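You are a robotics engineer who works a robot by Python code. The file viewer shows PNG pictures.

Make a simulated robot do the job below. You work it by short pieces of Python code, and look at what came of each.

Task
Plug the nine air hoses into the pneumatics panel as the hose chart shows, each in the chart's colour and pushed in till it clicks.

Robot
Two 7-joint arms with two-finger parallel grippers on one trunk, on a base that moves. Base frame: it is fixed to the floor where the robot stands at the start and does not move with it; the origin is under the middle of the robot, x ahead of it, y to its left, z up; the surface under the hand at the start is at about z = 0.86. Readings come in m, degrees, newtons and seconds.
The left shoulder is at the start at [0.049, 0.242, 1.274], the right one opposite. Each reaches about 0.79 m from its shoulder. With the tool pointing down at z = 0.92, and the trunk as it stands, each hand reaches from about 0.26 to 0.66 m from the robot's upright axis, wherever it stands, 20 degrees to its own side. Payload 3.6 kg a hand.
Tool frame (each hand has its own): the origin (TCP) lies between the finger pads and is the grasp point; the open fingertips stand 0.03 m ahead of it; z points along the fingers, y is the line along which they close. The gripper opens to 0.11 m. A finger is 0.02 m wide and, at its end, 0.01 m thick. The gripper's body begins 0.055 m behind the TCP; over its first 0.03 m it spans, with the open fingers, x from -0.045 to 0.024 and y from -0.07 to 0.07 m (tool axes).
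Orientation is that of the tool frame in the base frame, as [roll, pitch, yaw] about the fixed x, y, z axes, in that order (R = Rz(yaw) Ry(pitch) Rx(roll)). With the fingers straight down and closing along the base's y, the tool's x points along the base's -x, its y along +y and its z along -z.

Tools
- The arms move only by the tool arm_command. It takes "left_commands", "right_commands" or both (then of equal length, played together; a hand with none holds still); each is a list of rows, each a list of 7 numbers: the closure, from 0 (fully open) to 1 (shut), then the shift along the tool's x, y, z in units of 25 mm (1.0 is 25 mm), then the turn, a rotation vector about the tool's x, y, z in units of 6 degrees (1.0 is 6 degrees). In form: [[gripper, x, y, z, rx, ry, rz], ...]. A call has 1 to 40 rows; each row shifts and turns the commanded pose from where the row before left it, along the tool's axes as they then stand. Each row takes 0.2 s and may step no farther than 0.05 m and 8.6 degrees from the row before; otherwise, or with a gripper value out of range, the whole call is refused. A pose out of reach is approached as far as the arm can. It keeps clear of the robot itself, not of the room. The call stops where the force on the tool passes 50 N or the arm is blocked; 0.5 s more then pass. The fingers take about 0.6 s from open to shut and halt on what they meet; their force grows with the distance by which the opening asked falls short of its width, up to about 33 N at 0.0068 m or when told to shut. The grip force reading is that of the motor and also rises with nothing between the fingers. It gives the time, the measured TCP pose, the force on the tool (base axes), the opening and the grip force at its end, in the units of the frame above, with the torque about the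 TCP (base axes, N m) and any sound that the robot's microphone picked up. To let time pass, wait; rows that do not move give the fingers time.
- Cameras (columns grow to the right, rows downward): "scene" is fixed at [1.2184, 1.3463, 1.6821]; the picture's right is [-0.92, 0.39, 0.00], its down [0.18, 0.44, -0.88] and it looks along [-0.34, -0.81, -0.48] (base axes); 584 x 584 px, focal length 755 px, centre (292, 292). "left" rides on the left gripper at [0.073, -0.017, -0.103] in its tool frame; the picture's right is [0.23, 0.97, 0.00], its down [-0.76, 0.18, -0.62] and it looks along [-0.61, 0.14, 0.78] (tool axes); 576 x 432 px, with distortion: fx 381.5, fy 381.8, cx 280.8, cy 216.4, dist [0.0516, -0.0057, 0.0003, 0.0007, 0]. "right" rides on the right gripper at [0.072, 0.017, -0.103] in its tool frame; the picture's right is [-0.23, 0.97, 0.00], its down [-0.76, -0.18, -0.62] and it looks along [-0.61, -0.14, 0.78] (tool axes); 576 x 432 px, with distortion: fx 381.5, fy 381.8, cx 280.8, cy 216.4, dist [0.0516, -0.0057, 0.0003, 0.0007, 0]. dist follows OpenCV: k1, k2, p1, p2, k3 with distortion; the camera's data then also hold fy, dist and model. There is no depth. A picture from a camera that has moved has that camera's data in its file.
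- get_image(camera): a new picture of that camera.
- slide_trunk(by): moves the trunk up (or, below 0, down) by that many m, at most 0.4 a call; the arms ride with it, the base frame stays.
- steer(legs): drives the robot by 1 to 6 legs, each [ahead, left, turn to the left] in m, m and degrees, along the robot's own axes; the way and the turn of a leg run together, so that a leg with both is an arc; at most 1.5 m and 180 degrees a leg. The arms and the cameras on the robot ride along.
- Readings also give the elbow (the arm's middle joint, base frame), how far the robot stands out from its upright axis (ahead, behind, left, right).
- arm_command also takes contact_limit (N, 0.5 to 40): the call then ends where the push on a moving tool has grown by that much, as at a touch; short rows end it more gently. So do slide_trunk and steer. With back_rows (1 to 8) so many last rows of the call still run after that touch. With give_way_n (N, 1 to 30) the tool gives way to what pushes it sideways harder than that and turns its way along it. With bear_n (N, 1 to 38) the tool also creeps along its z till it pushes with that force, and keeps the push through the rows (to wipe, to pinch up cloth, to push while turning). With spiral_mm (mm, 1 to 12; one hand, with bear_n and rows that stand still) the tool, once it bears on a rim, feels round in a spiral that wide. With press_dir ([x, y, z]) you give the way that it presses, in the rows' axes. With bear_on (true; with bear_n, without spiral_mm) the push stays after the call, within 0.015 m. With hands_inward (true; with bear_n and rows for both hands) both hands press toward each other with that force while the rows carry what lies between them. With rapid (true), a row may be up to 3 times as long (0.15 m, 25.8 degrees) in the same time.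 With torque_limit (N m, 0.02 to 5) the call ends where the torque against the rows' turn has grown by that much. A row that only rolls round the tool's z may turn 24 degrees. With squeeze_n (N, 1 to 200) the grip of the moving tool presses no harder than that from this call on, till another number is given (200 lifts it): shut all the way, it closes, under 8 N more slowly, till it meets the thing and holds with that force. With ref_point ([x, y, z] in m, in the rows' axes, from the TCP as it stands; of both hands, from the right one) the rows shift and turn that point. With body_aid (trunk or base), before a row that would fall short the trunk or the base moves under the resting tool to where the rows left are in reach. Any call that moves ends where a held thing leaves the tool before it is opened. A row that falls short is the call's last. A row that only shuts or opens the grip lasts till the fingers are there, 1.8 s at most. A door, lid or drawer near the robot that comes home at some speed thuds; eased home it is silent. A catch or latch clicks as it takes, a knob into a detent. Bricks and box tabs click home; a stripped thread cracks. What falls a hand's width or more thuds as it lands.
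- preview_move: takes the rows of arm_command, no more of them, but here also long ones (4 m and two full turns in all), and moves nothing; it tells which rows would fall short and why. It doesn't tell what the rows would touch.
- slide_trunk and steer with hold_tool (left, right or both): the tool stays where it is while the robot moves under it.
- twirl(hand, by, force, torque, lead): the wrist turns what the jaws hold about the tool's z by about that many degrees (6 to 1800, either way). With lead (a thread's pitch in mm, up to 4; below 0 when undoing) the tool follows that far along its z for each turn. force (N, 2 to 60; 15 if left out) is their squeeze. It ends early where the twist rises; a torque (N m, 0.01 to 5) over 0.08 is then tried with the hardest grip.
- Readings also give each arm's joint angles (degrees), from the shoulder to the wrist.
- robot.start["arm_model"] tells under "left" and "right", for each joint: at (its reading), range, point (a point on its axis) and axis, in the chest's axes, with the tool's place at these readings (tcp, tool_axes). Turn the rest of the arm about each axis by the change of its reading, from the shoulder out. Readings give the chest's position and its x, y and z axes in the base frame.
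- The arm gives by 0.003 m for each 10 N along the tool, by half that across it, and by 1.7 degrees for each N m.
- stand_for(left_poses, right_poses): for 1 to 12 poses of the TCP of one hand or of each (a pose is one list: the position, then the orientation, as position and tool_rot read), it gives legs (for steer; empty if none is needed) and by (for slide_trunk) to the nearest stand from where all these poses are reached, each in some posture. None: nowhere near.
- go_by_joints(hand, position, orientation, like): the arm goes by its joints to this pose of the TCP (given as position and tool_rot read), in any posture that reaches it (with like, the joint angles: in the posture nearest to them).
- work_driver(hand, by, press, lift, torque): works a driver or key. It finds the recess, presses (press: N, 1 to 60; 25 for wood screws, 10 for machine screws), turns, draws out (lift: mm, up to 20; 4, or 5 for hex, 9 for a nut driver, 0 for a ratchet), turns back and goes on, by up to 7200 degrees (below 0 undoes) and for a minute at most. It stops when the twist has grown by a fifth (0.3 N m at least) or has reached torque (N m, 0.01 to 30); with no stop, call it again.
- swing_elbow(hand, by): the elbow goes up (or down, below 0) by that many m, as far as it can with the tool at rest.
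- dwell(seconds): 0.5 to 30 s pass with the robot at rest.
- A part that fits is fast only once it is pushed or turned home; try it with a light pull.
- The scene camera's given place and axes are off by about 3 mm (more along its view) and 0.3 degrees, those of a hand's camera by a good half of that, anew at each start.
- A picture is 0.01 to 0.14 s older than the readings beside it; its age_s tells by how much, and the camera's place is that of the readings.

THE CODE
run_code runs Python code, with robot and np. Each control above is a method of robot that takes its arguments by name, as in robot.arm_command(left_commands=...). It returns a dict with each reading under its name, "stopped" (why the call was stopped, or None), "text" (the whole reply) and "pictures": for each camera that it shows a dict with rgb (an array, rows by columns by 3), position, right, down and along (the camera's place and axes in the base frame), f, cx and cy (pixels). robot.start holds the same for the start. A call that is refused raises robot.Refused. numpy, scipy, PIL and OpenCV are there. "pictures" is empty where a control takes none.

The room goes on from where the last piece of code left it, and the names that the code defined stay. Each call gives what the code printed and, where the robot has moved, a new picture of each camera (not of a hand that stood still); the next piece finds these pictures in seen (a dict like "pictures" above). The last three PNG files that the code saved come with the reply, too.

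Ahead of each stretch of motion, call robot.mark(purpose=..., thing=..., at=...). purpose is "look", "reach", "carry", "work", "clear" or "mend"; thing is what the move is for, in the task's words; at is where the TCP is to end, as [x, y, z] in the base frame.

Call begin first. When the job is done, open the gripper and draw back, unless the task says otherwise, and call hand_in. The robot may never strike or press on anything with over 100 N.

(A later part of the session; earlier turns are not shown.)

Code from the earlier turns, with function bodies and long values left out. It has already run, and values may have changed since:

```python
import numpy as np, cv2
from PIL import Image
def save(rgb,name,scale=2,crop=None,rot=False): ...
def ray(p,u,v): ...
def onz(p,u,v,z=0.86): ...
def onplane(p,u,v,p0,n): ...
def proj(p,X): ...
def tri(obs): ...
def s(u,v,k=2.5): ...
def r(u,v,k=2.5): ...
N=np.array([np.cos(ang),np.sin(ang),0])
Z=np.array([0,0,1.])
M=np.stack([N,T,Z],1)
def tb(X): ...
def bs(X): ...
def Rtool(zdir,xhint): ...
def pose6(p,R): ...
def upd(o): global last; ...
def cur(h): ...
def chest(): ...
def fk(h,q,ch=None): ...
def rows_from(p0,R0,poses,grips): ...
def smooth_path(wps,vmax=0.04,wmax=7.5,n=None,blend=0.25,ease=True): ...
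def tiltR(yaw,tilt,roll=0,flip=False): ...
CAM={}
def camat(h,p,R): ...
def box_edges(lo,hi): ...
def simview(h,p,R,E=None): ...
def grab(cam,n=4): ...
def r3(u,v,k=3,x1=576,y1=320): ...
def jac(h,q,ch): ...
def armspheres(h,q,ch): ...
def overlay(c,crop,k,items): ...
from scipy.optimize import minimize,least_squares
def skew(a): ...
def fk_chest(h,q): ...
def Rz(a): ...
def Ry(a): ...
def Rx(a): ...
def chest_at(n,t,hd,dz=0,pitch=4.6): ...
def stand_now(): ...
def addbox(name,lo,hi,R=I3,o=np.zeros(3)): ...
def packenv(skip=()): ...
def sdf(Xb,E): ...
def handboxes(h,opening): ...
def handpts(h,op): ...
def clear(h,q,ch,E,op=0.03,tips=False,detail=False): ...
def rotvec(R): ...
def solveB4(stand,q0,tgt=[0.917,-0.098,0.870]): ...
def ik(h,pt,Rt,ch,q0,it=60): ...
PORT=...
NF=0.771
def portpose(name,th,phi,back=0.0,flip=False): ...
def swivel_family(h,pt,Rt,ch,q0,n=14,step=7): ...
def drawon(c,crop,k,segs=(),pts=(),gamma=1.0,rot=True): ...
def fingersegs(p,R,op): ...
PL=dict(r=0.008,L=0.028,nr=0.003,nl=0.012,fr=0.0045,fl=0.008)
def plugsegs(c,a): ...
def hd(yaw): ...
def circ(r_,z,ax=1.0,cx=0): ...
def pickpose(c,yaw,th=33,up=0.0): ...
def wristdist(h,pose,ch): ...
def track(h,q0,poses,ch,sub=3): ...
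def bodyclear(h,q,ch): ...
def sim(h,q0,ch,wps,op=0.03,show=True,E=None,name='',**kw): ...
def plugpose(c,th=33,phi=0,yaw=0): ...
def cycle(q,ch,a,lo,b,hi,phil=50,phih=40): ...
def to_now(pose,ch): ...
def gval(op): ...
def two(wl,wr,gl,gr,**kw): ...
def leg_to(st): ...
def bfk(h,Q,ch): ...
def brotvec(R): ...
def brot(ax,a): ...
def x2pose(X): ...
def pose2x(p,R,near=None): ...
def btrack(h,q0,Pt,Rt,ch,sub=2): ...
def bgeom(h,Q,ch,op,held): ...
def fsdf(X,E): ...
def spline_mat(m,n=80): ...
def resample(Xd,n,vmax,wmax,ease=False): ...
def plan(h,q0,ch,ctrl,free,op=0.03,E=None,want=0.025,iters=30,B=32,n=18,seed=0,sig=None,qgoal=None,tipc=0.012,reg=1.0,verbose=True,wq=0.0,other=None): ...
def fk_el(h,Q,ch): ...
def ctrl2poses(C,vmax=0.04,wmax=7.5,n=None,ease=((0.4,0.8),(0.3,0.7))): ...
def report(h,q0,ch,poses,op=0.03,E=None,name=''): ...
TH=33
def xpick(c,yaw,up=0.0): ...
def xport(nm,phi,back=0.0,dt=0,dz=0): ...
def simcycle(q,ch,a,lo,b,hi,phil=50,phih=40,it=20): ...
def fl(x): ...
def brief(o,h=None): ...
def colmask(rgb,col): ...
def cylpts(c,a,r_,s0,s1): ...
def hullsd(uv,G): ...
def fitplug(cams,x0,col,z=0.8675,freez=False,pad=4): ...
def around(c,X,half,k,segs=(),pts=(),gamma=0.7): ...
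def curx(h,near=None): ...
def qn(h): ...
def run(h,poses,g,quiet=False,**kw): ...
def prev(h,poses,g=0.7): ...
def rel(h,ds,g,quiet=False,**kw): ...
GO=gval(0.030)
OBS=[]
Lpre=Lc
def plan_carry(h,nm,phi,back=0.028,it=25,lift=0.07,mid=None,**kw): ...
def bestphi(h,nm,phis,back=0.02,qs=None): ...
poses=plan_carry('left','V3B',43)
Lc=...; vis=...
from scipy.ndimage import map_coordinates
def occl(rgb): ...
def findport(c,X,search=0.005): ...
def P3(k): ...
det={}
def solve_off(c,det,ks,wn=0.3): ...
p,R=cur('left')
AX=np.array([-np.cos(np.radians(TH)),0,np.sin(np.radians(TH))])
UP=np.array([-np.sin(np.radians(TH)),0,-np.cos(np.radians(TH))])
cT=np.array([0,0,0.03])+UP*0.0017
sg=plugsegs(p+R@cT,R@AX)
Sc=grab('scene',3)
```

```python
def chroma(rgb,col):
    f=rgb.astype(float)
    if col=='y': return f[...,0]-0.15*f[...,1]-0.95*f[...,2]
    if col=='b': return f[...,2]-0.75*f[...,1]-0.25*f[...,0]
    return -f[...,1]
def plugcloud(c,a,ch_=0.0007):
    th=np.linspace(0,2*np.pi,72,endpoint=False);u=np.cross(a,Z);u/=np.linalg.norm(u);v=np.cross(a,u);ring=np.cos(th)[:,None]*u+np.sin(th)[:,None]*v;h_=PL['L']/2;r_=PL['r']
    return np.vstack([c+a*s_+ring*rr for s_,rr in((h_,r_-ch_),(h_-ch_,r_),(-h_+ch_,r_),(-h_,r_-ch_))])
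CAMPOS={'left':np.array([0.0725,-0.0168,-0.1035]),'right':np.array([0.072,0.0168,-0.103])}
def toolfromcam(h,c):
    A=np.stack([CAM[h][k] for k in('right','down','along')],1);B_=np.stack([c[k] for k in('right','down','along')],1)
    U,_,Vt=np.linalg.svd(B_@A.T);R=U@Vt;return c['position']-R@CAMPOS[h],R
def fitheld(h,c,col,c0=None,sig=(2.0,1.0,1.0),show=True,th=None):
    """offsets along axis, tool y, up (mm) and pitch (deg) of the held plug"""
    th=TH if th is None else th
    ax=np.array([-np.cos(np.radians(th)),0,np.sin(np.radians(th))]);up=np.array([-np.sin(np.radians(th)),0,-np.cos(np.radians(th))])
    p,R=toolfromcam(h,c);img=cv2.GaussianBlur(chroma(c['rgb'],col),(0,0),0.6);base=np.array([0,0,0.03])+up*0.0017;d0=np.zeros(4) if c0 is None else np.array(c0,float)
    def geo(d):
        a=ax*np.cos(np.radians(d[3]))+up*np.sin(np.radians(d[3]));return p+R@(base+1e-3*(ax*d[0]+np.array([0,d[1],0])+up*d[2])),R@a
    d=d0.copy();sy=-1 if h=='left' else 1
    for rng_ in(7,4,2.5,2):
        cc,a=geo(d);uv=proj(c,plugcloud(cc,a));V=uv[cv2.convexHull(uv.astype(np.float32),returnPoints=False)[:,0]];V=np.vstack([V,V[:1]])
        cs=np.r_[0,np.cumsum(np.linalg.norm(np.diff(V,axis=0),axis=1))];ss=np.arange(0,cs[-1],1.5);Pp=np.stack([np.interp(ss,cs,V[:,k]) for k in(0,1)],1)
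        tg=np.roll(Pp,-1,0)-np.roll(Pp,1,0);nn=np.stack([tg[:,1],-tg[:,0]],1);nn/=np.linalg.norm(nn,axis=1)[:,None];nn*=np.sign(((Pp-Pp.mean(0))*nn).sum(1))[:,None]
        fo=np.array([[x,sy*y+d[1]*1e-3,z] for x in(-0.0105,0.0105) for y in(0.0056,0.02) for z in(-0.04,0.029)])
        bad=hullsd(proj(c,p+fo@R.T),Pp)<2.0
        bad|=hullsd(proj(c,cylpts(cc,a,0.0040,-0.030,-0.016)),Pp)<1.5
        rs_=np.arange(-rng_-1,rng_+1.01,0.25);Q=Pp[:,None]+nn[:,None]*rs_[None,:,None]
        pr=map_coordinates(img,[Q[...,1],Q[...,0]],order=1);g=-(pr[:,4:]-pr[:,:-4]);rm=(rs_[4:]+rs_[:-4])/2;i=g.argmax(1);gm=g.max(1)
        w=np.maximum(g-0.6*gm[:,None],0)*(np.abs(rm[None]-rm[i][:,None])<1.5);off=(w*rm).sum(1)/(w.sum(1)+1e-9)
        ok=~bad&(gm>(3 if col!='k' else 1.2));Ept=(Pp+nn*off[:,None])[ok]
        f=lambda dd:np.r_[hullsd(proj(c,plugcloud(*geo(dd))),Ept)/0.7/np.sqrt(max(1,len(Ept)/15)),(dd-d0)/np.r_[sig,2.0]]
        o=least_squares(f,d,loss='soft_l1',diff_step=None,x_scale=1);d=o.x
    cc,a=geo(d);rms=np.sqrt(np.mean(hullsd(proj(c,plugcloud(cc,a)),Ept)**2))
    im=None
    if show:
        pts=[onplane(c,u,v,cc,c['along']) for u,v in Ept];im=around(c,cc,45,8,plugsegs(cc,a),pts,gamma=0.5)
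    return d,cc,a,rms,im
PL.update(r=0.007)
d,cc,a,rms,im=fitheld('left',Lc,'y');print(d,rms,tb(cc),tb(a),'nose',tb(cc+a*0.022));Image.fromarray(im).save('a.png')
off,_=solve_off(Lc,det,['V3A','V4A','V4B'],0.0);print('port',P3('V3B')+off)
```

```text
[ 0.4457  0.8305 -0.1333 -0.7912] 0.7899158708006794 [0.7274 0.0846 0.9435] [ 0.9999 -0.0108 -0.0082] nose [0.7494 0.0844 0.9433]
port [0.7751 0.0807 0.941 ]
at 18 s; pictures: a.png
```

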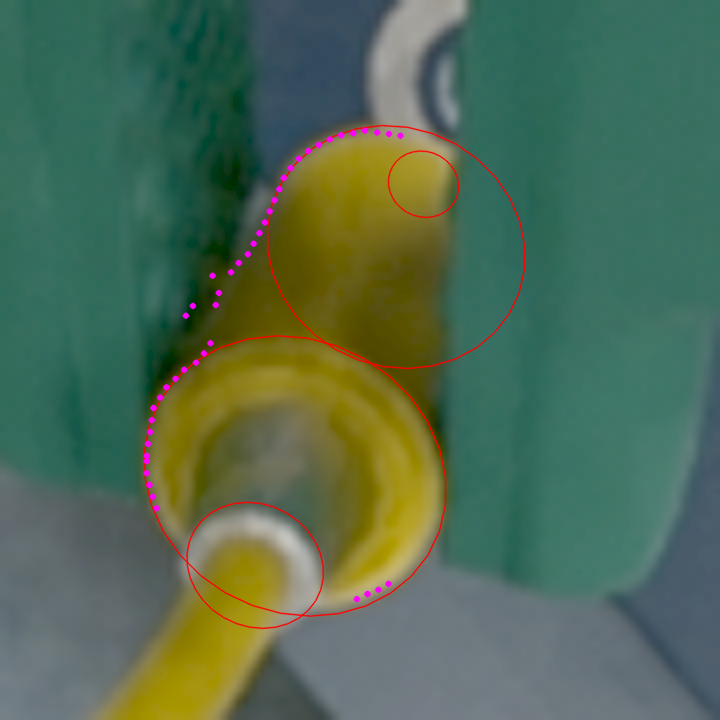

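```python
dv=P3('V3B')+off-tb(cc+a*0.022);print(dv)
robot.mark(purpose='work',thing='yellow air hose into VALVE 3B',at=fl(cur('left')[0]+bs(dv+[0.009,0,0])))
L_=dv[0]
ds=[[0.005,dv[1]*0.4,dv[2]*0.4],[0.005,dv[1]*0.35,dv[2]*0.35],[0.005,dv[1]*0.25,dv[2]*0.25],[0.005,0,0],[L_-0.022,0,0],[0.002,0,0],[0.002,0,0],[0.002,0,0],[0.002,0,0],[0.002,0,0]]
o=rel('left',ds,1,contact_limit=6)
Lc=grab('left',3)
def look_port(h,c,nm,col,c0=None,names=None,wn=0.0,search=0.005,save_='a.png',ths=8):
    det={}
    for k in (names or vis(c)):
        uv=proj(c,bs(P3(k)))[0]
        if not(5<uv[0]<571 and 5<uv[1]<300): continue
        r_=findport(c,P3(k),search)
        if r_[2]>0.55 and r_[1]>ths*r_[2]**2*0.4: det[k]=r_
    print({k:(round(v[1],1).item(),round(v[2],2).item(),(v[3]*1e3).round(1).tolist()) for k,v in det.items()})
    off,res=solve_off(c,det,list(det),wn if len(det)>1 else 5);d,cc,a,rms,im=fitheld(h,c,col,c0)
    dv=P3(nm)+off-tb(cc+a*0.022)
    print('off',off*1e3,'res',np.abs(res).max().round(2),'held',d.round(2),round(rms,2),'axis',tb(a),'nose->port mm',(dv*1e3).round(2))
    sgs=[[bs(P3(k)+off+[0,0.0085*np.cos(t),0.0085*np.sin(t)]) for t in np.linspace(0,2*np.pi,25)] for k in vis(c)]
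    big=drawon(c,(0,0,576,300),2,sgs,gamma=0.6);im=cv2.resize(im,(600,600))
    Image.fromarray(np.hstack([big,im])).save(save_);OBS.append((c,{k:v[0] for k,v in det.items()},h,cur(h)))
    return dv,d,off
NF=0.775
for k in PORT:
    if k[0]=='V' or k in('IN','OUT'): PORT[k]=(PORT[k][0]-0.0003,PORT[k][1]-0.003)
dv,dh,off=look_port('left',Lc,'V3B','y',d)
```

```text
[ 0.0256 -0.0037 -0.0023]
left x [ 0.7528  0.0803  0.9418 -0.3914 33.289  42.6725] F [-1.6  1.7  0.7] op 0.0126 grip 33.1 q [51.9, 32.9, -75.7, 90.3, 27.8, -47.9, 126.2]
t 20.4 stopped: stopped in row 8 (left hand): the force on the tool changed by as much as was asked; the commanded pose now lies on the row's line, as far along as the tool got stand [  0.168   0.223 -23.7  ] chest z 1.3189
  >> stopped in row 8 (left hand): the force on the tool changed by as much as was asked; the commanded pose now lies on the row's line, as far along as the tool got
{'V3A': (29.4, 0.88, [-0.5, -0.5]), 'V4A': (21.2, 1.0, [-0.6, -0.7]), 'V4B': (18.4, 1.0, [-0.5, -0.7])}
off [-0.2091 -0.4263 -0.5913] res 0.27 held [ 0.61  0.92 -0.26 -0.83] 0.94 axis [ 0.9999 -0.0125 -0.0074] nose->port mm [-0.13 -0.38 -1.22]
at 20 s; pictures: scene, left, a.png
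```

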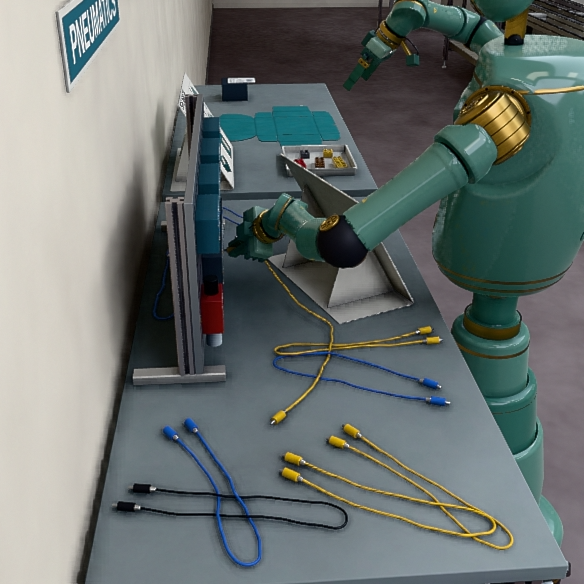

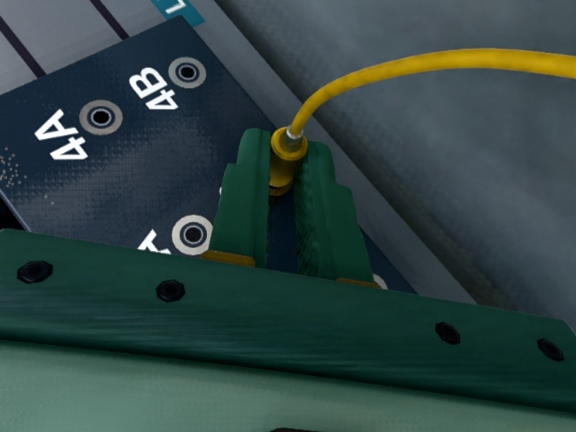

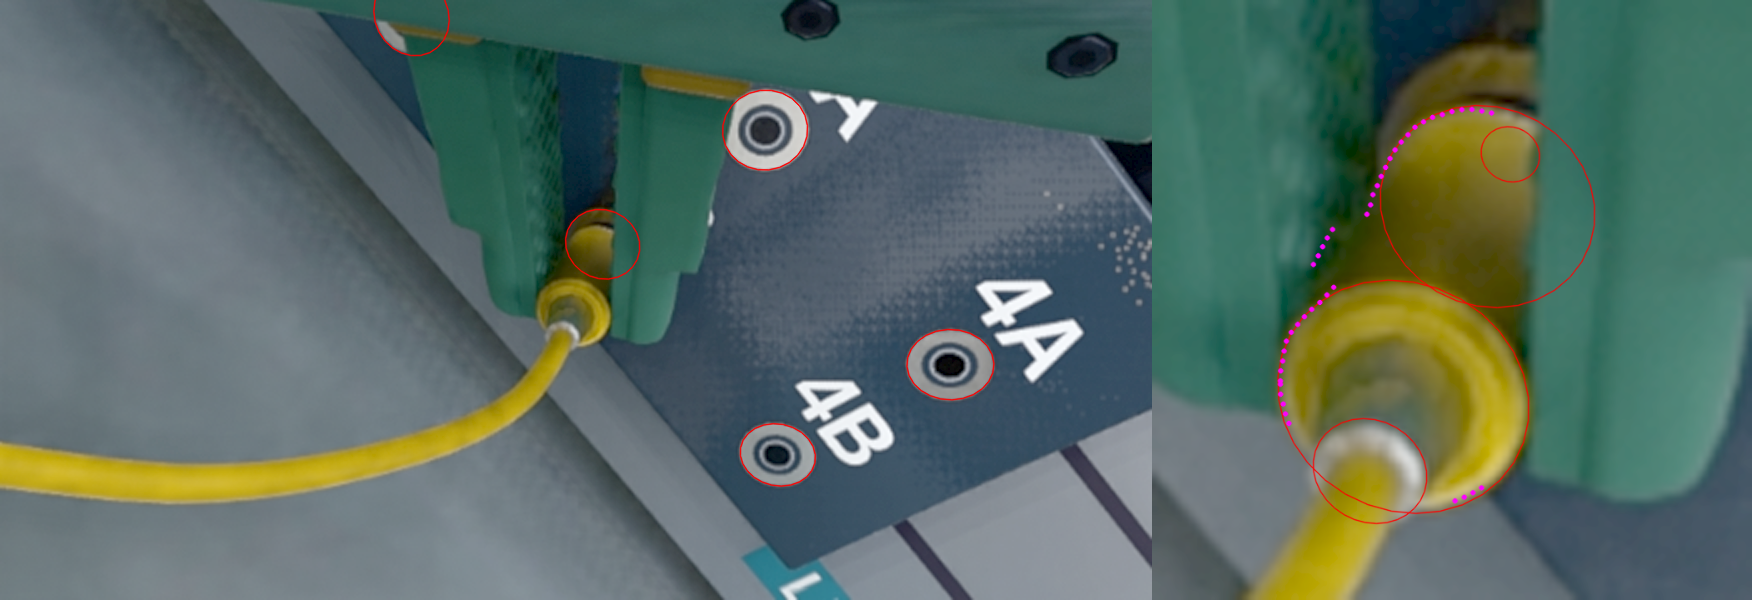

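```python
o=rel('left',[[-0.0005,-0.0002,-0.0012],[0.001,0,0],[0.001,0,0],[0.001,0,0],[0.001,0,0],[0.001,0,0],[0,0,0]],1,contact_limit=8)
Lc=grab('left',3);dv,dh,off=look_port('left',Lc,'V3B','y',d)
o=upd(robot.dwell(seconds=0.5)) if False else None
```

```text
left x [ 0.7542  0.0787  0.942  -0.2531 32.7906 42.834 ] F [-4.9  3.9  0.5] op 0.0126 grip 32.9 q [52.1, 32.7, -75.7, 89.9, 28.4, -47.7, 125.7]
t 21.9 stopped: None stand [  0.168   0.223 -23.7  ] chest z 1.3186
{'V3A': (29.5, 0.88, [-1.0, -0.7]), 'V4A': (21.7, 1.0, [-0.6, -0.8]), 'V4B': (18.7, 1.0, [-0.5, -0.5])}
off [ 1.1549 -1.2756 -0.9526] res 0.23 held [ 0.57  0.9  -0.25 -0.87] 0.98 axis [ 0.9999 -0.0119 -0.0112] nose->port mm [-0.35 -0.42 -1.24]
at 22 s; pictures: scene, a.png
```

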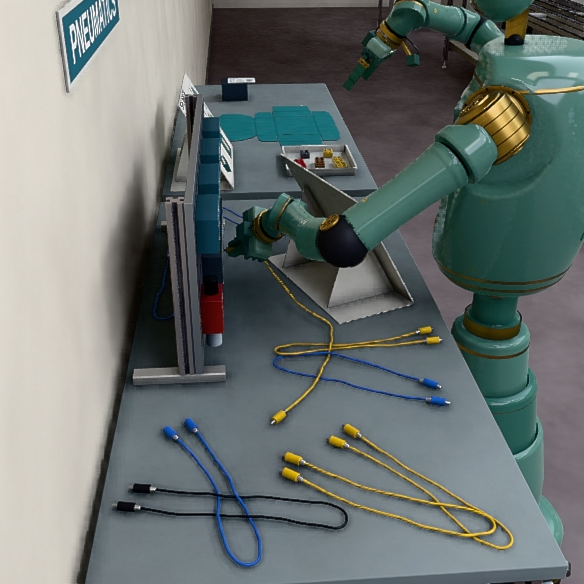

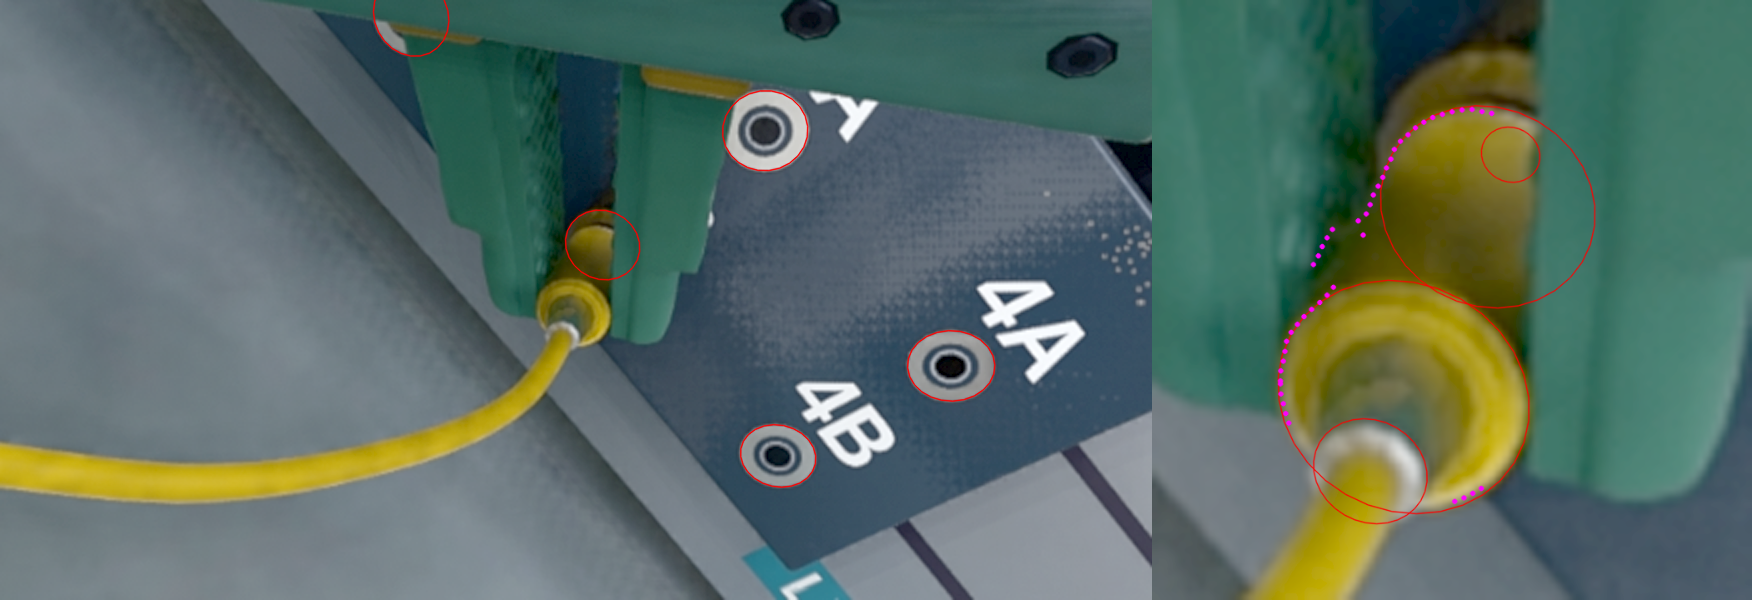

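```python
def press(h,force=18,spiral=3,n=2,**kw):
    R=cur(h)[1];kw2=dict(bear_n=force,press_dir=fl(R.T@N))
    if spiral: kw2['spiral_mm']=spiral
    o=upd(robot.arm_command(**{h+'_commands':[[1,0,0,0,0,0,0]]*n},**kw2,**kw));brief(o,h);return o
o=press('left',18,3)
Lc=grab('left',3);dv,dh,off=look_port('left',Lc,'V3B','y',d)
```

```text
left x [ 0.7603  0.0788  0.943  -1.0632 30.909  44.2216] F [-1.5  0.3  1.4] op 0.0126 grip 33.0 q [53.7, 33.9, -77.0, 88.2, 31.9, -41.7, 121.0]
t 25.8 stopped: stopped in row 2 (left hand): it sank and bears again, or is held from two sides; the commanded pose is now the measured one stand [  0.168   0.223 -23.7  ] chest z 1.3184
  >> the left tool went since the first touch: [0.007, -0.0003, 0.0004]
  >> heard: snap
  >> stopped in row 2 (left hand): it sank and bears again, or is held from two sides; the commanded pose is now the measured one
{'V3A': (33.4, 0.95, [-0.7, -0.1]), 'V4A': (19.8, 1.0, [-0.9, -0.1]), 'V4B': (18.7, 1.0, [-0.9, -0.2])}
off [-0.3931 -0.5899  0.0004] res 0.09 held [0.96 1.03 0.3  3.56] 1.01 axis [ 0.9998 -0.0009  0.0202] nose->port mm [-7.08 -1.95 -2.62]
at 26 s; pictures: scene, left, a.png
```

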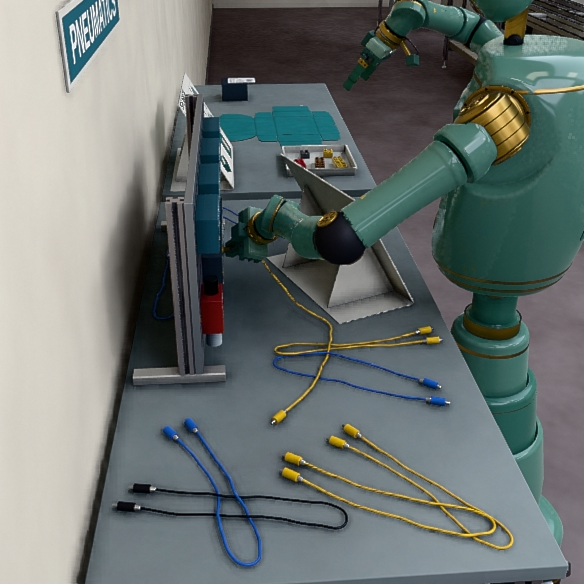

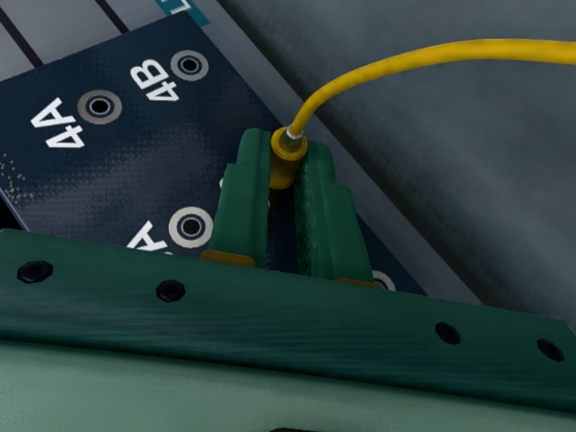

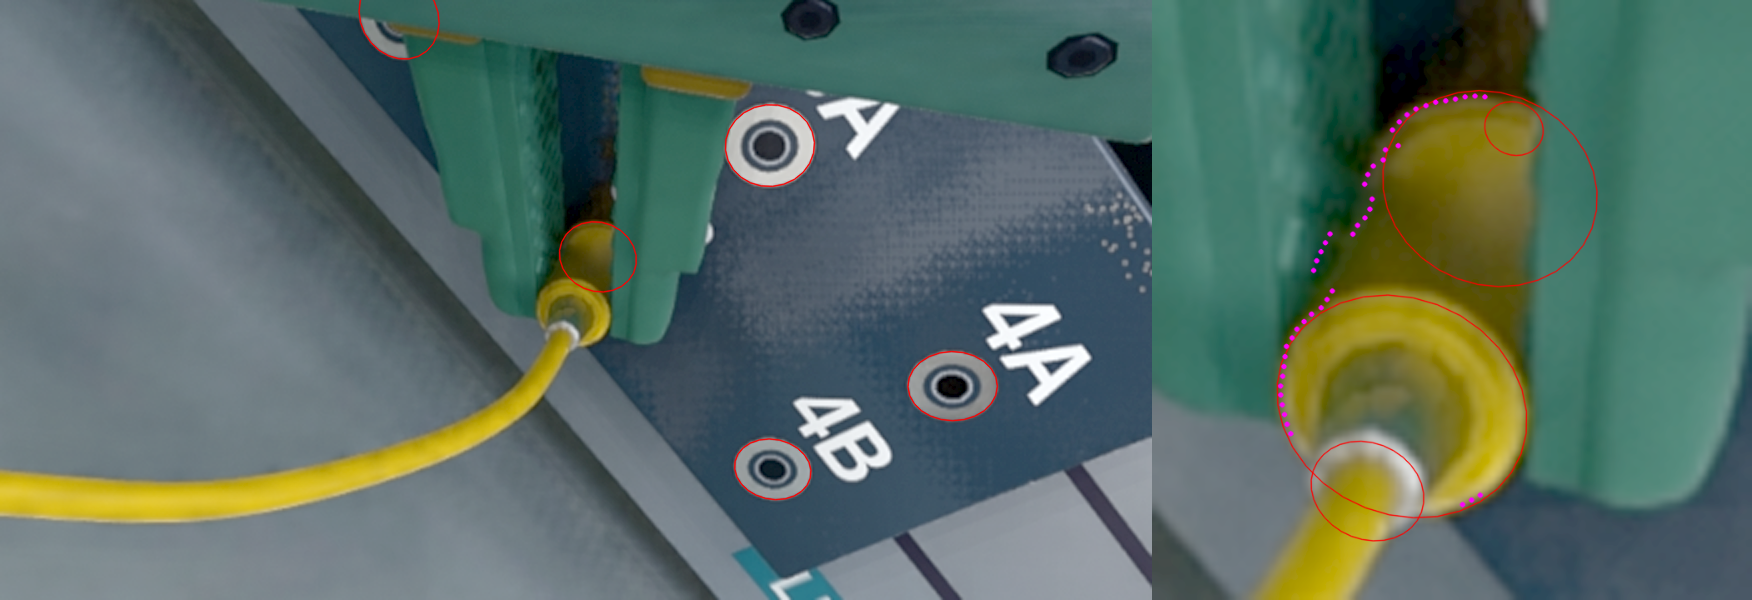

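```python
def heldgeo(h,c,d,th=None):
    th=TH if th is None else th
    ax=np.array([-np.cos(np.radians(th)),0,np.sin(np.radians(th))]);up=np.array([-np.sin(np.radians(th)),0,-np.cos(np.radians(th))])
    p,R=toolfromcam(h,c);a=ax*np.cos(np.radians(d[3]))+up*np.sin(np.radians(d[3]))
    return p+R@(np.array([0,0,0.03])+up*0.0017+1e-3*(ax*d[0]+np.array([0,d[1],0])+up*d[2])),R@a
cc,a=heldgeo('left',Lc,d);print('seated: face centre->port',(P3('V3B')+off-tb(cc+a*0.013))*1e3,'nose',(P3('V3B')+off-tb(cc+a*0.022))*1e3,tb(a))
Lseat=Lc
o=rel('left',[[-0.001,0,0]]*5+[[0,0,0]],1,contact_limit=4.5)
Lc=grab('left',3);dv,dh,off=look_port('left',Lc,'V3B','y',d)
cc,a=heldgeo('left',Lc,d);print('face centre->port',(P3('V3B')+off-tb(cc+a*0.013))*1e3,tb(a))
```

```text
seated: face centre->port [ 2.4719 -0.846  -1.5703] nose [-6.5097 -0.3605 -1.2623] [ 0.998  -0.0539 -0.0342]
left x [ 0.7602  0.0787  0.9429 -1.1318 31.2945 44.1054] F [ 2.7  0.1 -0.2] op 0.0126 grip 33.2 q [53.3, 33.9, -76.6, 88.6, 31.4, -42.4, 121.5]
t 27.4 stopped: stopped in row 6 (left hand): the force on the tool changed by as much as was asked; the commanded pose now lies on the row's line, as far along as the tool got stand [  0.168   0.223 -23.7  ] chest z 1.3183
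  >> stopped in row 6 (left hand): the force on the tool changed by as much as was asked; the commanded pose now lies on the row's line, as far along as the tool got
{'V3A': (31.7, 0.95, [-0.5, -0.7]), 'V4A': (19.1, 1.0, [-0.6, -0.8]), 'V4B': (17.5, 1.0, [-0.5, -0.8])}
off [-0.0743 -0.4664 -0.7264] res 0.21 held [0.82 1.05 0.36 3.48] 0.98 axis [0.9998 0.0016 0.0221] nose->port mm [-6.97 -1.99 -2.67]
face centre->port [ 2.4443 -0.8205 -1.5801] [ 0.9982 -0.0503 -0.0314]
at 27 s; pictures: scene, a.png
```

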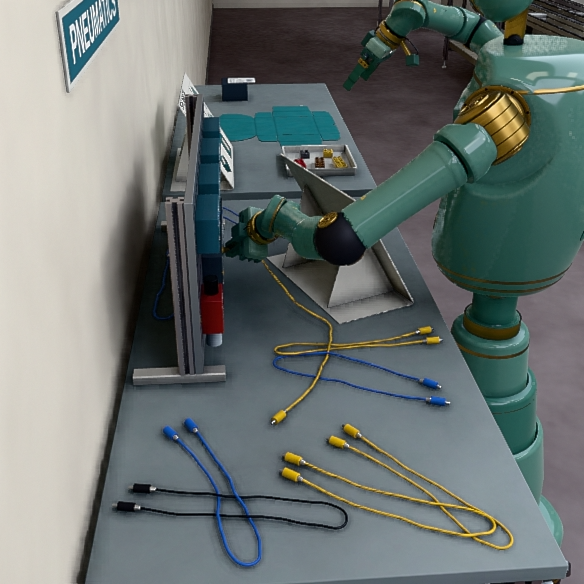

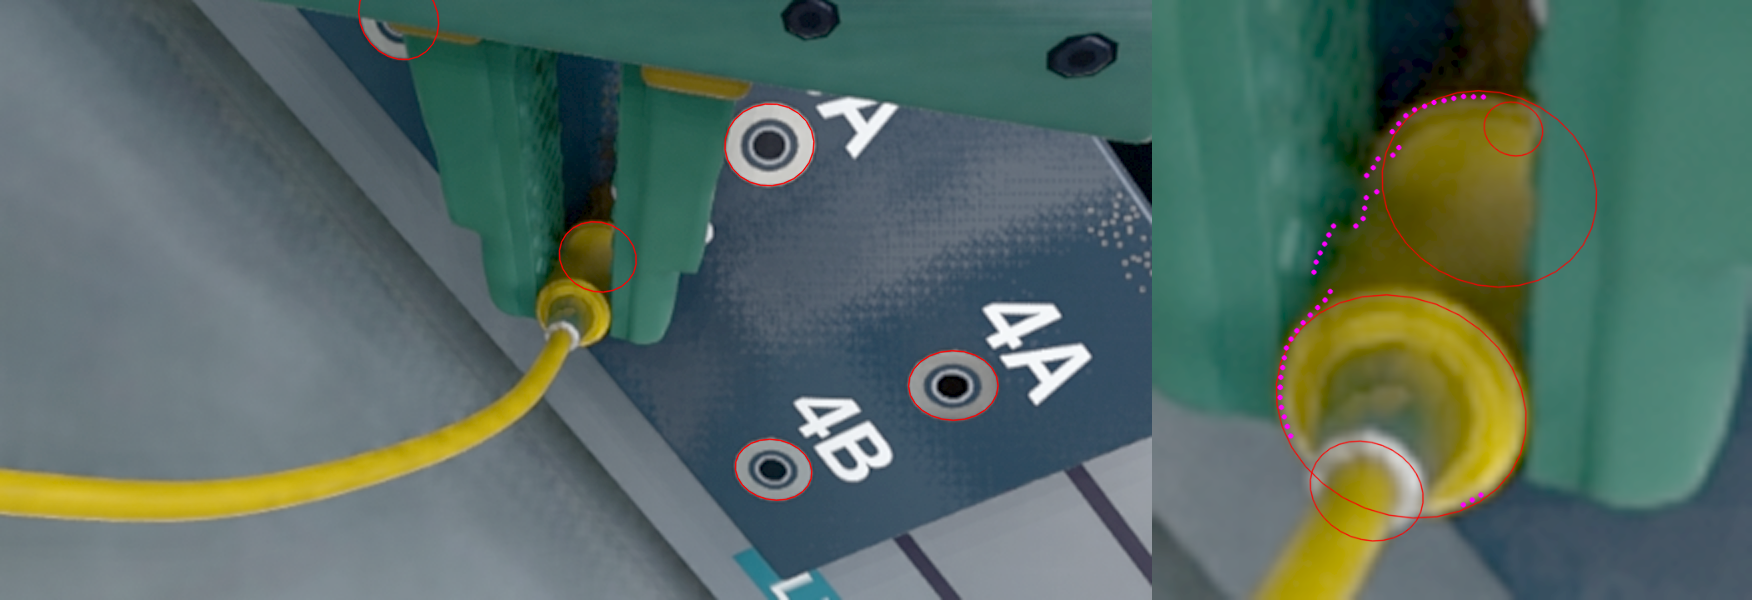

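```python
CAL={'left':np.array([0.55,-1.18])}   # port minus model nose when lined up: along tool y, along 'up' (mm)
def scene_plug(u0,v0,u1,v1,col,Sc=None,show='b.png'):
    """nose pixel and tail pixel in the scene picture"""
    Sc=Sc or grab('scene',3);A=tb(onz(Sc,u0,v0,0.8674));B=tb(onz(Sc,u1,v1,0.8674));c=(A+B)/2
    x=fitplug([Sc],[c[0],c[1],np.degrees(np.arctan2(*(A-B)[1::-1]))],col,z=0.8674)
    if show: Image.fromarray(around(Sc,bs([x[0],x[1],x[3]]),60,6,plugsegs(bs([x[0],x[1],x[3]]),hd(x[2])))).save(show)
    return x
xb=scene_plug(271,423,285,412,'y');print(xb)
def hover_x(c,up=0.035,back=0.02):
    a=np.radians(c[2]);return np.array([c[0]-back*np.cos(a),c[1]-back*np.sin(a),0.8674+up,c[2],TH,0])
def plan_reach(h,c,it=25,mid=None,retreat=0.045,**kw):
    x=curx(h,near=kw.pop('near',0));e=hover_x(c);R=cur(h)[1];r1=x.copy();r1[:3]+=-tb(R[:,2])*retreat
    m=mid if mid is not None else [(2*r1+e)/3+[-0.02,0,0.02,0,0,0],(r1+2*e)/3+[0,0,0.04,0,0,0]]
    C=plan(h,qn(h),chest(),[r1,*m,e+[0,0,0.04,0,0,0],e],list(range(1,1+len(m))),iters=it,**kw)
    poses=ctrl2poses(C);report(h,qn(h),chest(),poses,name='reach');print(C.round(3));return poses
poses=plan_reach('left',xb);print(prev('left',poses))
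```

```text
[ 0.6779  0.6058 51.8117  0.8674]
reach: n=15 err=0.0000 clear=(0.0266, 'valves', 'motor')@0 body=0.153 lim=18(j7) step=7 q6min=45 q=[ 35.  82. -75. 114.  57. -88. 154.] el=[0.47 0.69 1.26]
[[ 0.757  0.08   0.943 -1.25  31.224 44.122]
 [ 0.737  0.106  0.971 -1.132 31.295 44.105]
 [ 0.705  0.271  0.956 15.    32.699 35.366]
 [ 0.694  0.427  0.947 30.099 30.722 14.269]
 [ 0.666  0.59   0.942 51.812 33.     0.   ]
 [ 0.666  0.59   0.902 51.812 33.     0.   ]]
True
at 27 s; pictures: scene, b.png
```

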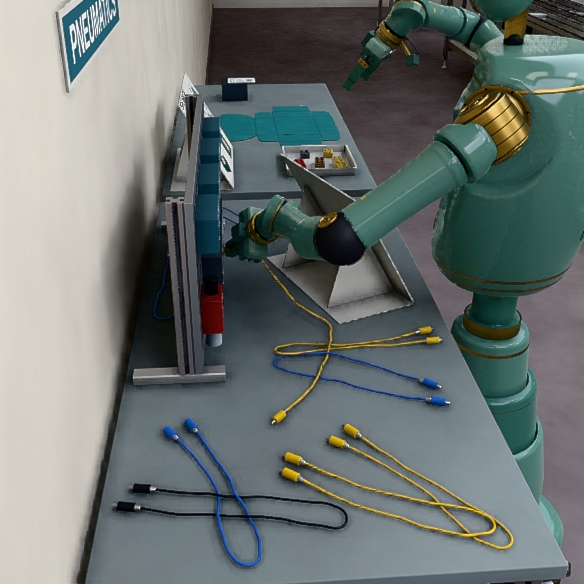

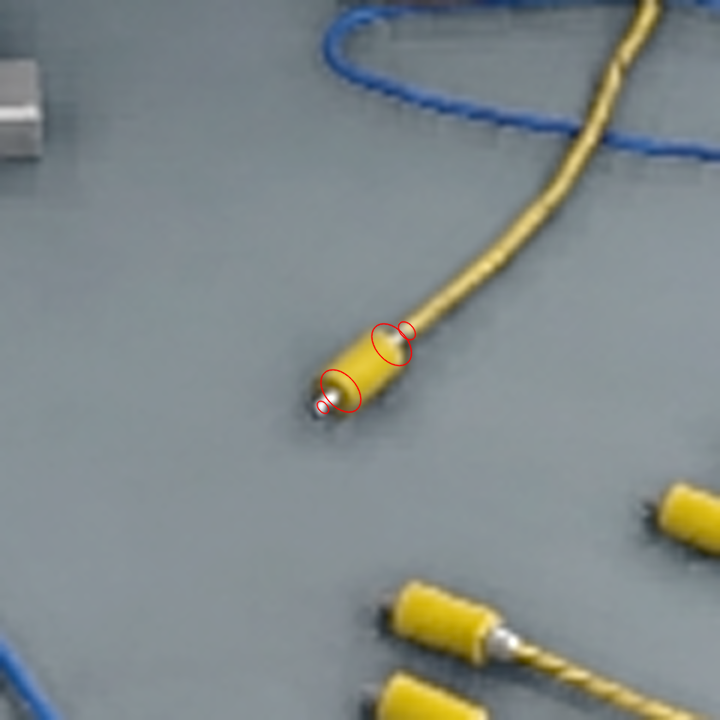

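```python
def release_and_go(h,poses,thing,g=None,g0=None):
    g=GO if g is None else g
    robot.mark(purpose='clear',thing='air hose plug',at=fl(poses[min(2,len(poses)-1)][0]))
    o=upd(robot.arm_command(**{h+'_commands':[[gval(0.026) if g0 is None else g0,0,0,0,0,0,0]]}))
    if o['stopped']: brief(o,h)
    robot.mark(purpose='reach',thing=thing,at=fl(poses[-1][0]))
    return run(h,poses,[gval(0.026) if g0 is None else g0]*2+[g]*(len(poses)-2))
def refine(h,c,col,show='a.png',z=0.8674):
    Lc=grab(h,3);x=fitplug([Lc],c[:3],col,z=z);print('plug',x,'was',np.round(c,4))
    Sc=grab('scene',2);sg=plugsegs(bs([x[0],x[1],x[3]]),hd(x[2]))
    Image.fromarray(np.hstack([around(Lc,bs([x[0],x[1],x[3]]),75,4,sg),cv2.resize(around(Sc,bs([x[0],x[1],x[3]]),60,5,sg),(600,600))])).save(show)
    return x
o=release_and_go('left',poses,'free end of the yellow air hose')
xb2=refine('left',xb,'y')
Sc=grab('scene',3);Image.fromarray(drawon(Sc,(190,190,420,400),6,gamma=0.7,rot=False)).save('b.png')
```

```text
left x [ 0.6685  0.5927  0.9012 51.6    32.9    -0.    ] F [-0.8  0.3  0.6] op 0.0296 grip 0.1 q [31.1, 82.0, -70.3, 113.8, 56.8, -87.0, 153.1]
t 31.4 stopped: None stand [  0.168   0.223 -23.7  ] chest z 1.3158
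plug [ 0.6796  0.609  52.4936  0.8674] was [ 0.6779  0.6058 51.8117  0.8674]
at 31 s; pictures: scene, left, a.png, b.png
```

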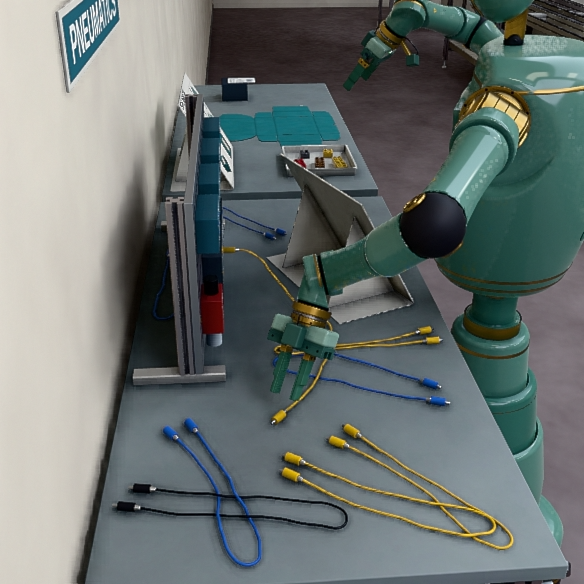

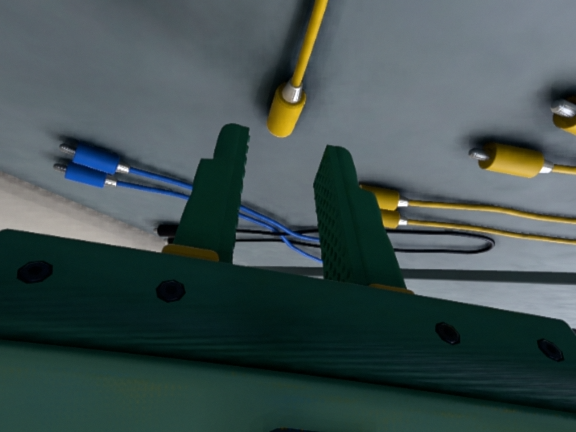

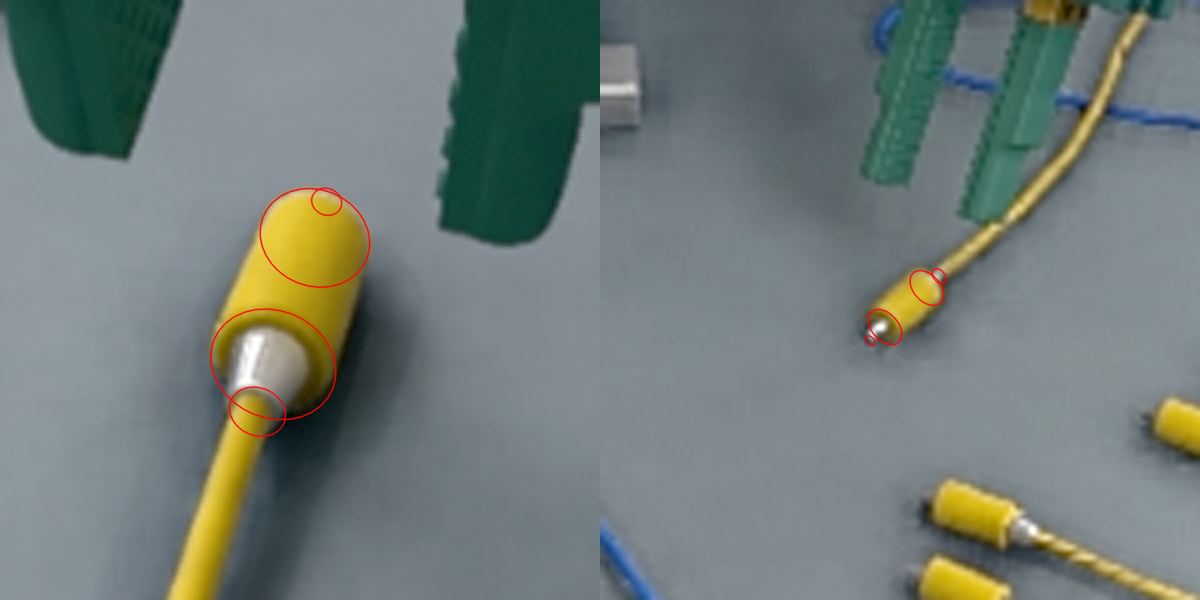

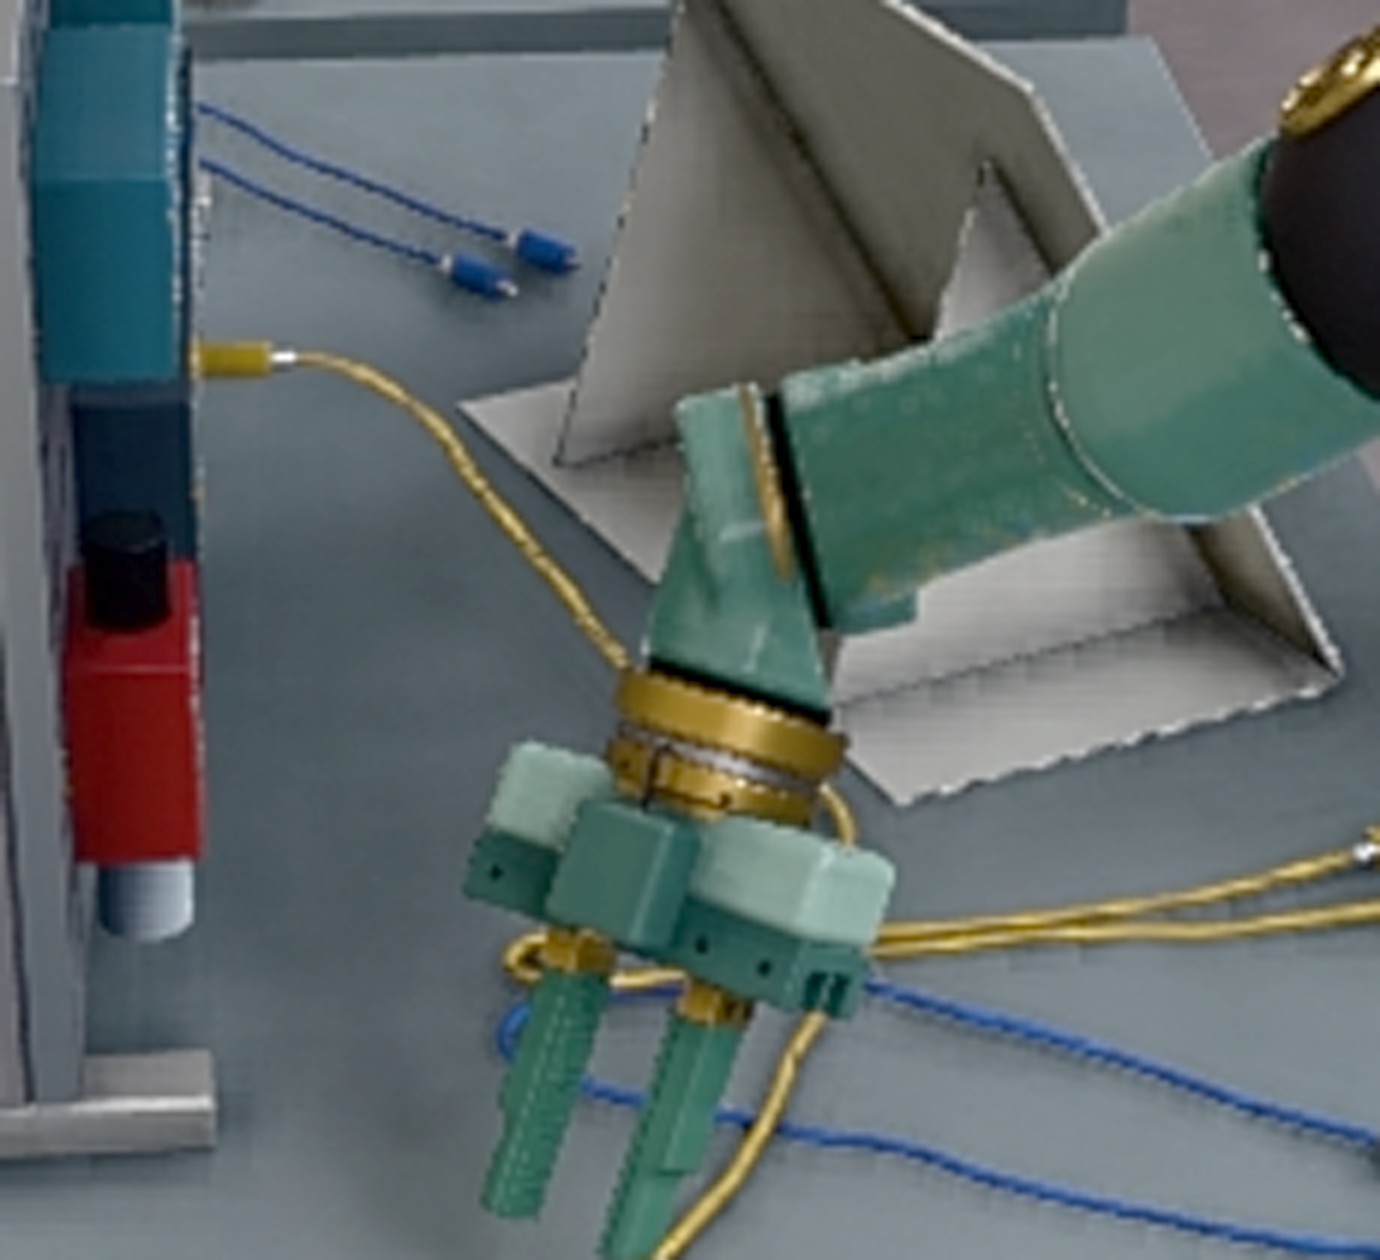

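```python
def pick(h,c,thing,col,g=None,ztip=0.8656,th=None,show='a.png',axoff=-0.001):
    g=GO if g is None else g;th=TH if th is None else th
    x=curx(h,near=c[2]);a=np.radians(c[2]);e=np.array([c[0]+axoff*np.cos(a),c[1]+axoff*np.sin(a),ztip,c[2],th,0])
    poses=ctrl2poses(np.array([x,e+[0,0,0.022,0,0,0],e]),vmax=0.018,ease=((0.7,),(0.25,0.6)))
    robot.mark(purpose='reach',thing=thing,at=fl(poses[-1][0]))
    rows=rows_from(*cur(h),poses,[g]*len(poses))+[[g,0,0,0,0,0,0],[1,0,0,0,0,0,0]]
    o=upd(robot.arm_command(**{h+'_commands':rows}));brief(o,h)
    Lc=grab(h,3);d,cc,a_,rms,im=fitheld(h,Lc,col,th=th);print('held',d.round(2),rms)
    Image.fromarray(im).save(show);return d
d=pick('left',xb2,'free end of the yellow air hose','y')
for k in PORT:
    if PORT[k][1]>1.1: PORT[k]=(PORT[k][0]-0.0003,1.131)
bestphi('left','PUSHERB',(20,30,40,50))
x=curx('left')
poses=plan_carry('left','PUSHERB',35,lift=0.09,mid=[[0.68,0.42,1.08,25,TH,10],[0.70,0.12,1.15,5,TH,30]]);print(prev('left',poses,1))
```

```text
left x [ 0.6771  0.6071  0.8652 52.3821 33.0006  0.3355] F [-0.2 -0.2  0.5] op 0.0128 grip 32.6 q [33.2, 78.6, -75.8, 105.8, 52.3, -80.3, 151.7]
t 33.1 stopped: None stand [  0.168   0.223 -23.7  ] chest z 1.3155
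held [ 1.03  0.78  0.02 -0.99] 0.49367942886039023
[(20, (0.0549, 'chart', 'rail')), (30, (0.052, 'chart', 'rail')), (40, (0.0405, 'chart', 'rail')), (50, (0.0312, 'chart', 'rail'))]
PUSHERB: n=26 err=0.0000 clear=(0.0382, 'table', 'finger')@0 body=0.118 lim=10(j4) step=11 q6min=73 q=[ 79. -13. -67.  48.  53. -73. 115.] el=[0.53 0.23 1.25]
[[ 0.678  0.606  0.865 52.403 33.028  0.38 ]
 [ 0.677  0.607  0.955 52.382 33.001  0.335]
 [ 0.691  0.407  1.059 22.819 30.799 11.228]
 [ 0.713  0.114  1.135  8.746 29.197 20.782]
 [ 0.719 -0.122  1.143  0.    33.    35.   ]
 [ 0.734 -0.157  1.131  0.    33.    35.   ]]
True
at 33 s; pictures: scene, left, a.png
```

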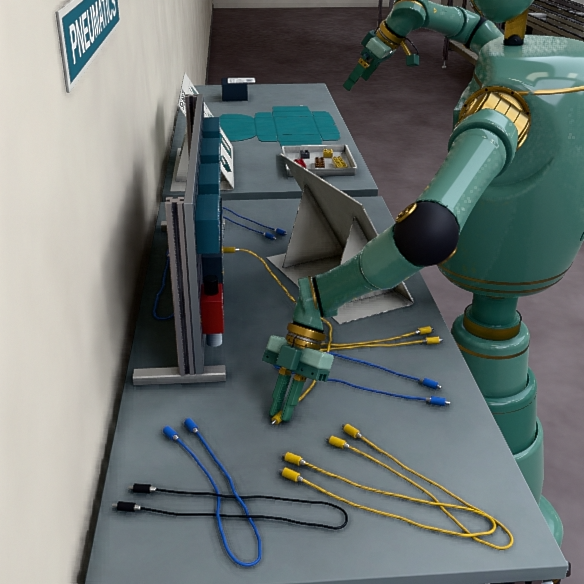

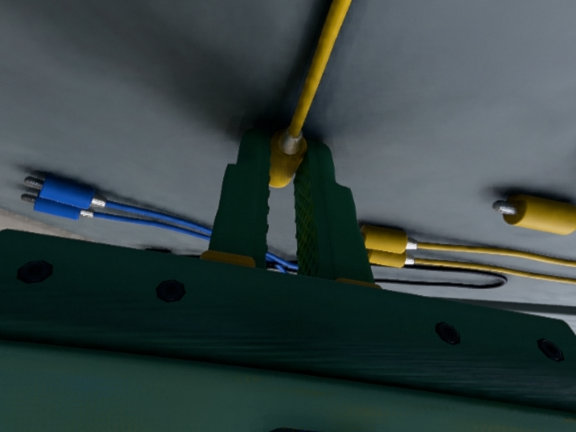

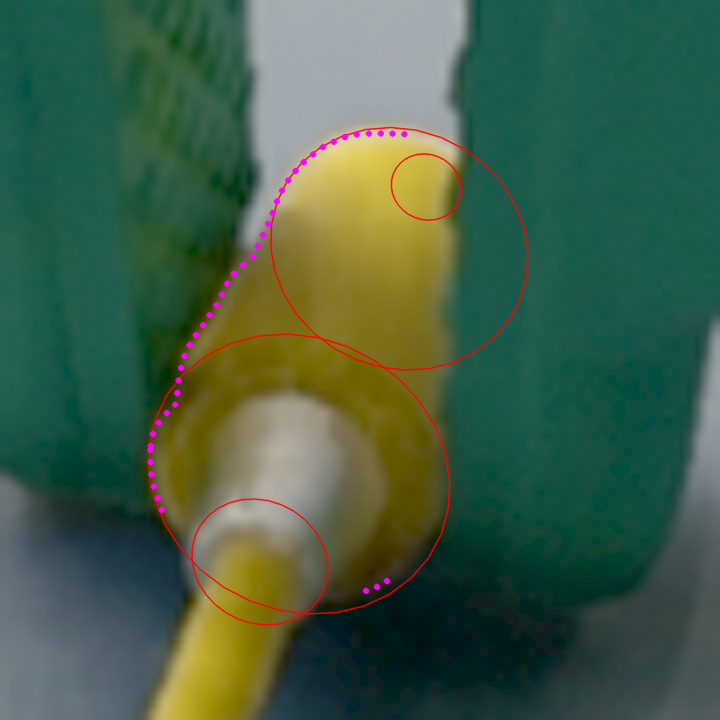

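```python
def plan_carry(h,nm,phi,back=0.028,it=25,lift=0.07,mid=None,dt=0.0,dz=0.0,app=None,**kw):
    x=curx(h,near=kw.pop('near',0));e=xport(nm,phi,back,dt,dz);s0=x+[0,0,lift,0,0,0];sg=np.sign(phi) if abs(phi)>15 else 0
    m=mid if mid is not None else [(2*s0+e)/3+[0,0,0.02,0,0,0],(s0+2*e)/3+[-0.02,0,0.02,0,0,0]]
    C=plan(h,qn(h),chest(),[s0,*m,e+(np.r_[app,0,0,0] if app is not None else [-0.012,0.035*sg,0.008,0,0,0]),e],list(range(1,1+len(m))),iters=it,op=0.013,**kw)
    poses=ctrl2poses(C,vmax=0.035,wmax=7);report(h,qn(h),chest(),poses,op=0.013,name=nm);print(C.round(3))
    return poses
poses=plan_carry('left','PUSHERB',35,lift=0.09,dt=0.035,mid=[[0.68,0.42,1.08,25,TH,10],[0.70,0.12,1.15,5,TH,30]])
if prev('left',poses,1):
    robot.mark(purpose='carry',thing='yellow air hose to PUSHER B',at=fl(poses[-1][0]))
    o=run('left',poses,1)
    Lc=grab('left',3);dv,dh,off=look_port('left',Lc,'PUSHERB','y',d)
```

```text
PUSHERB: n=25 err=0.0000 clear=(0.0382, 'table', 'finger')@0 body=0.127 lim=10(j4) step=9 q6min=80 q=[ 76.  -4. -66.  63.  54. -80. 120.] el=[0.56 0.26 1.23]
[[ 0.678  0.606  0.865 52.403 33.028  0.38 ]
 [ 0.677  0.607  0.955 52.382 33.001  0.335]
 [ 0.691  0.409  1.059 24.666 30.009  8.936]
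 [ 0.708  0.116  1.132  8.327 31.599 25.71 ]
 [ 0.722 -0.087  1.139  0.    33.    35.   ]
 [ 0.734 -0.122  1.131  0.    33.    35.   ]]
left x [ 0.7382 -0.1227  1.1273  0.4021 32.6794 34.564 ] F [-0.8  0.4 -0.7] op 0.0128 grip 33.2 q [75.2, -4.8, -66.3, 61.3, 53.1, -79.6, 119.2]
t 38.4 stopped: None stand [  0.168   0.223 -23.7  ] chest z 1.3163
{'PUSHERB': (9.8, 1.0, [0.9, 0.6])}
off [0.     0.8796 0.5856] res 0.0 held [ 1.71  0.75 -0.15 -0.65] 0.34 axis [ 0.9999 -0.0021 -0.0116] nose->port mm [ 12.76 -36.62   4.76]
at 39 s; pictures: scene, left, a.png
```

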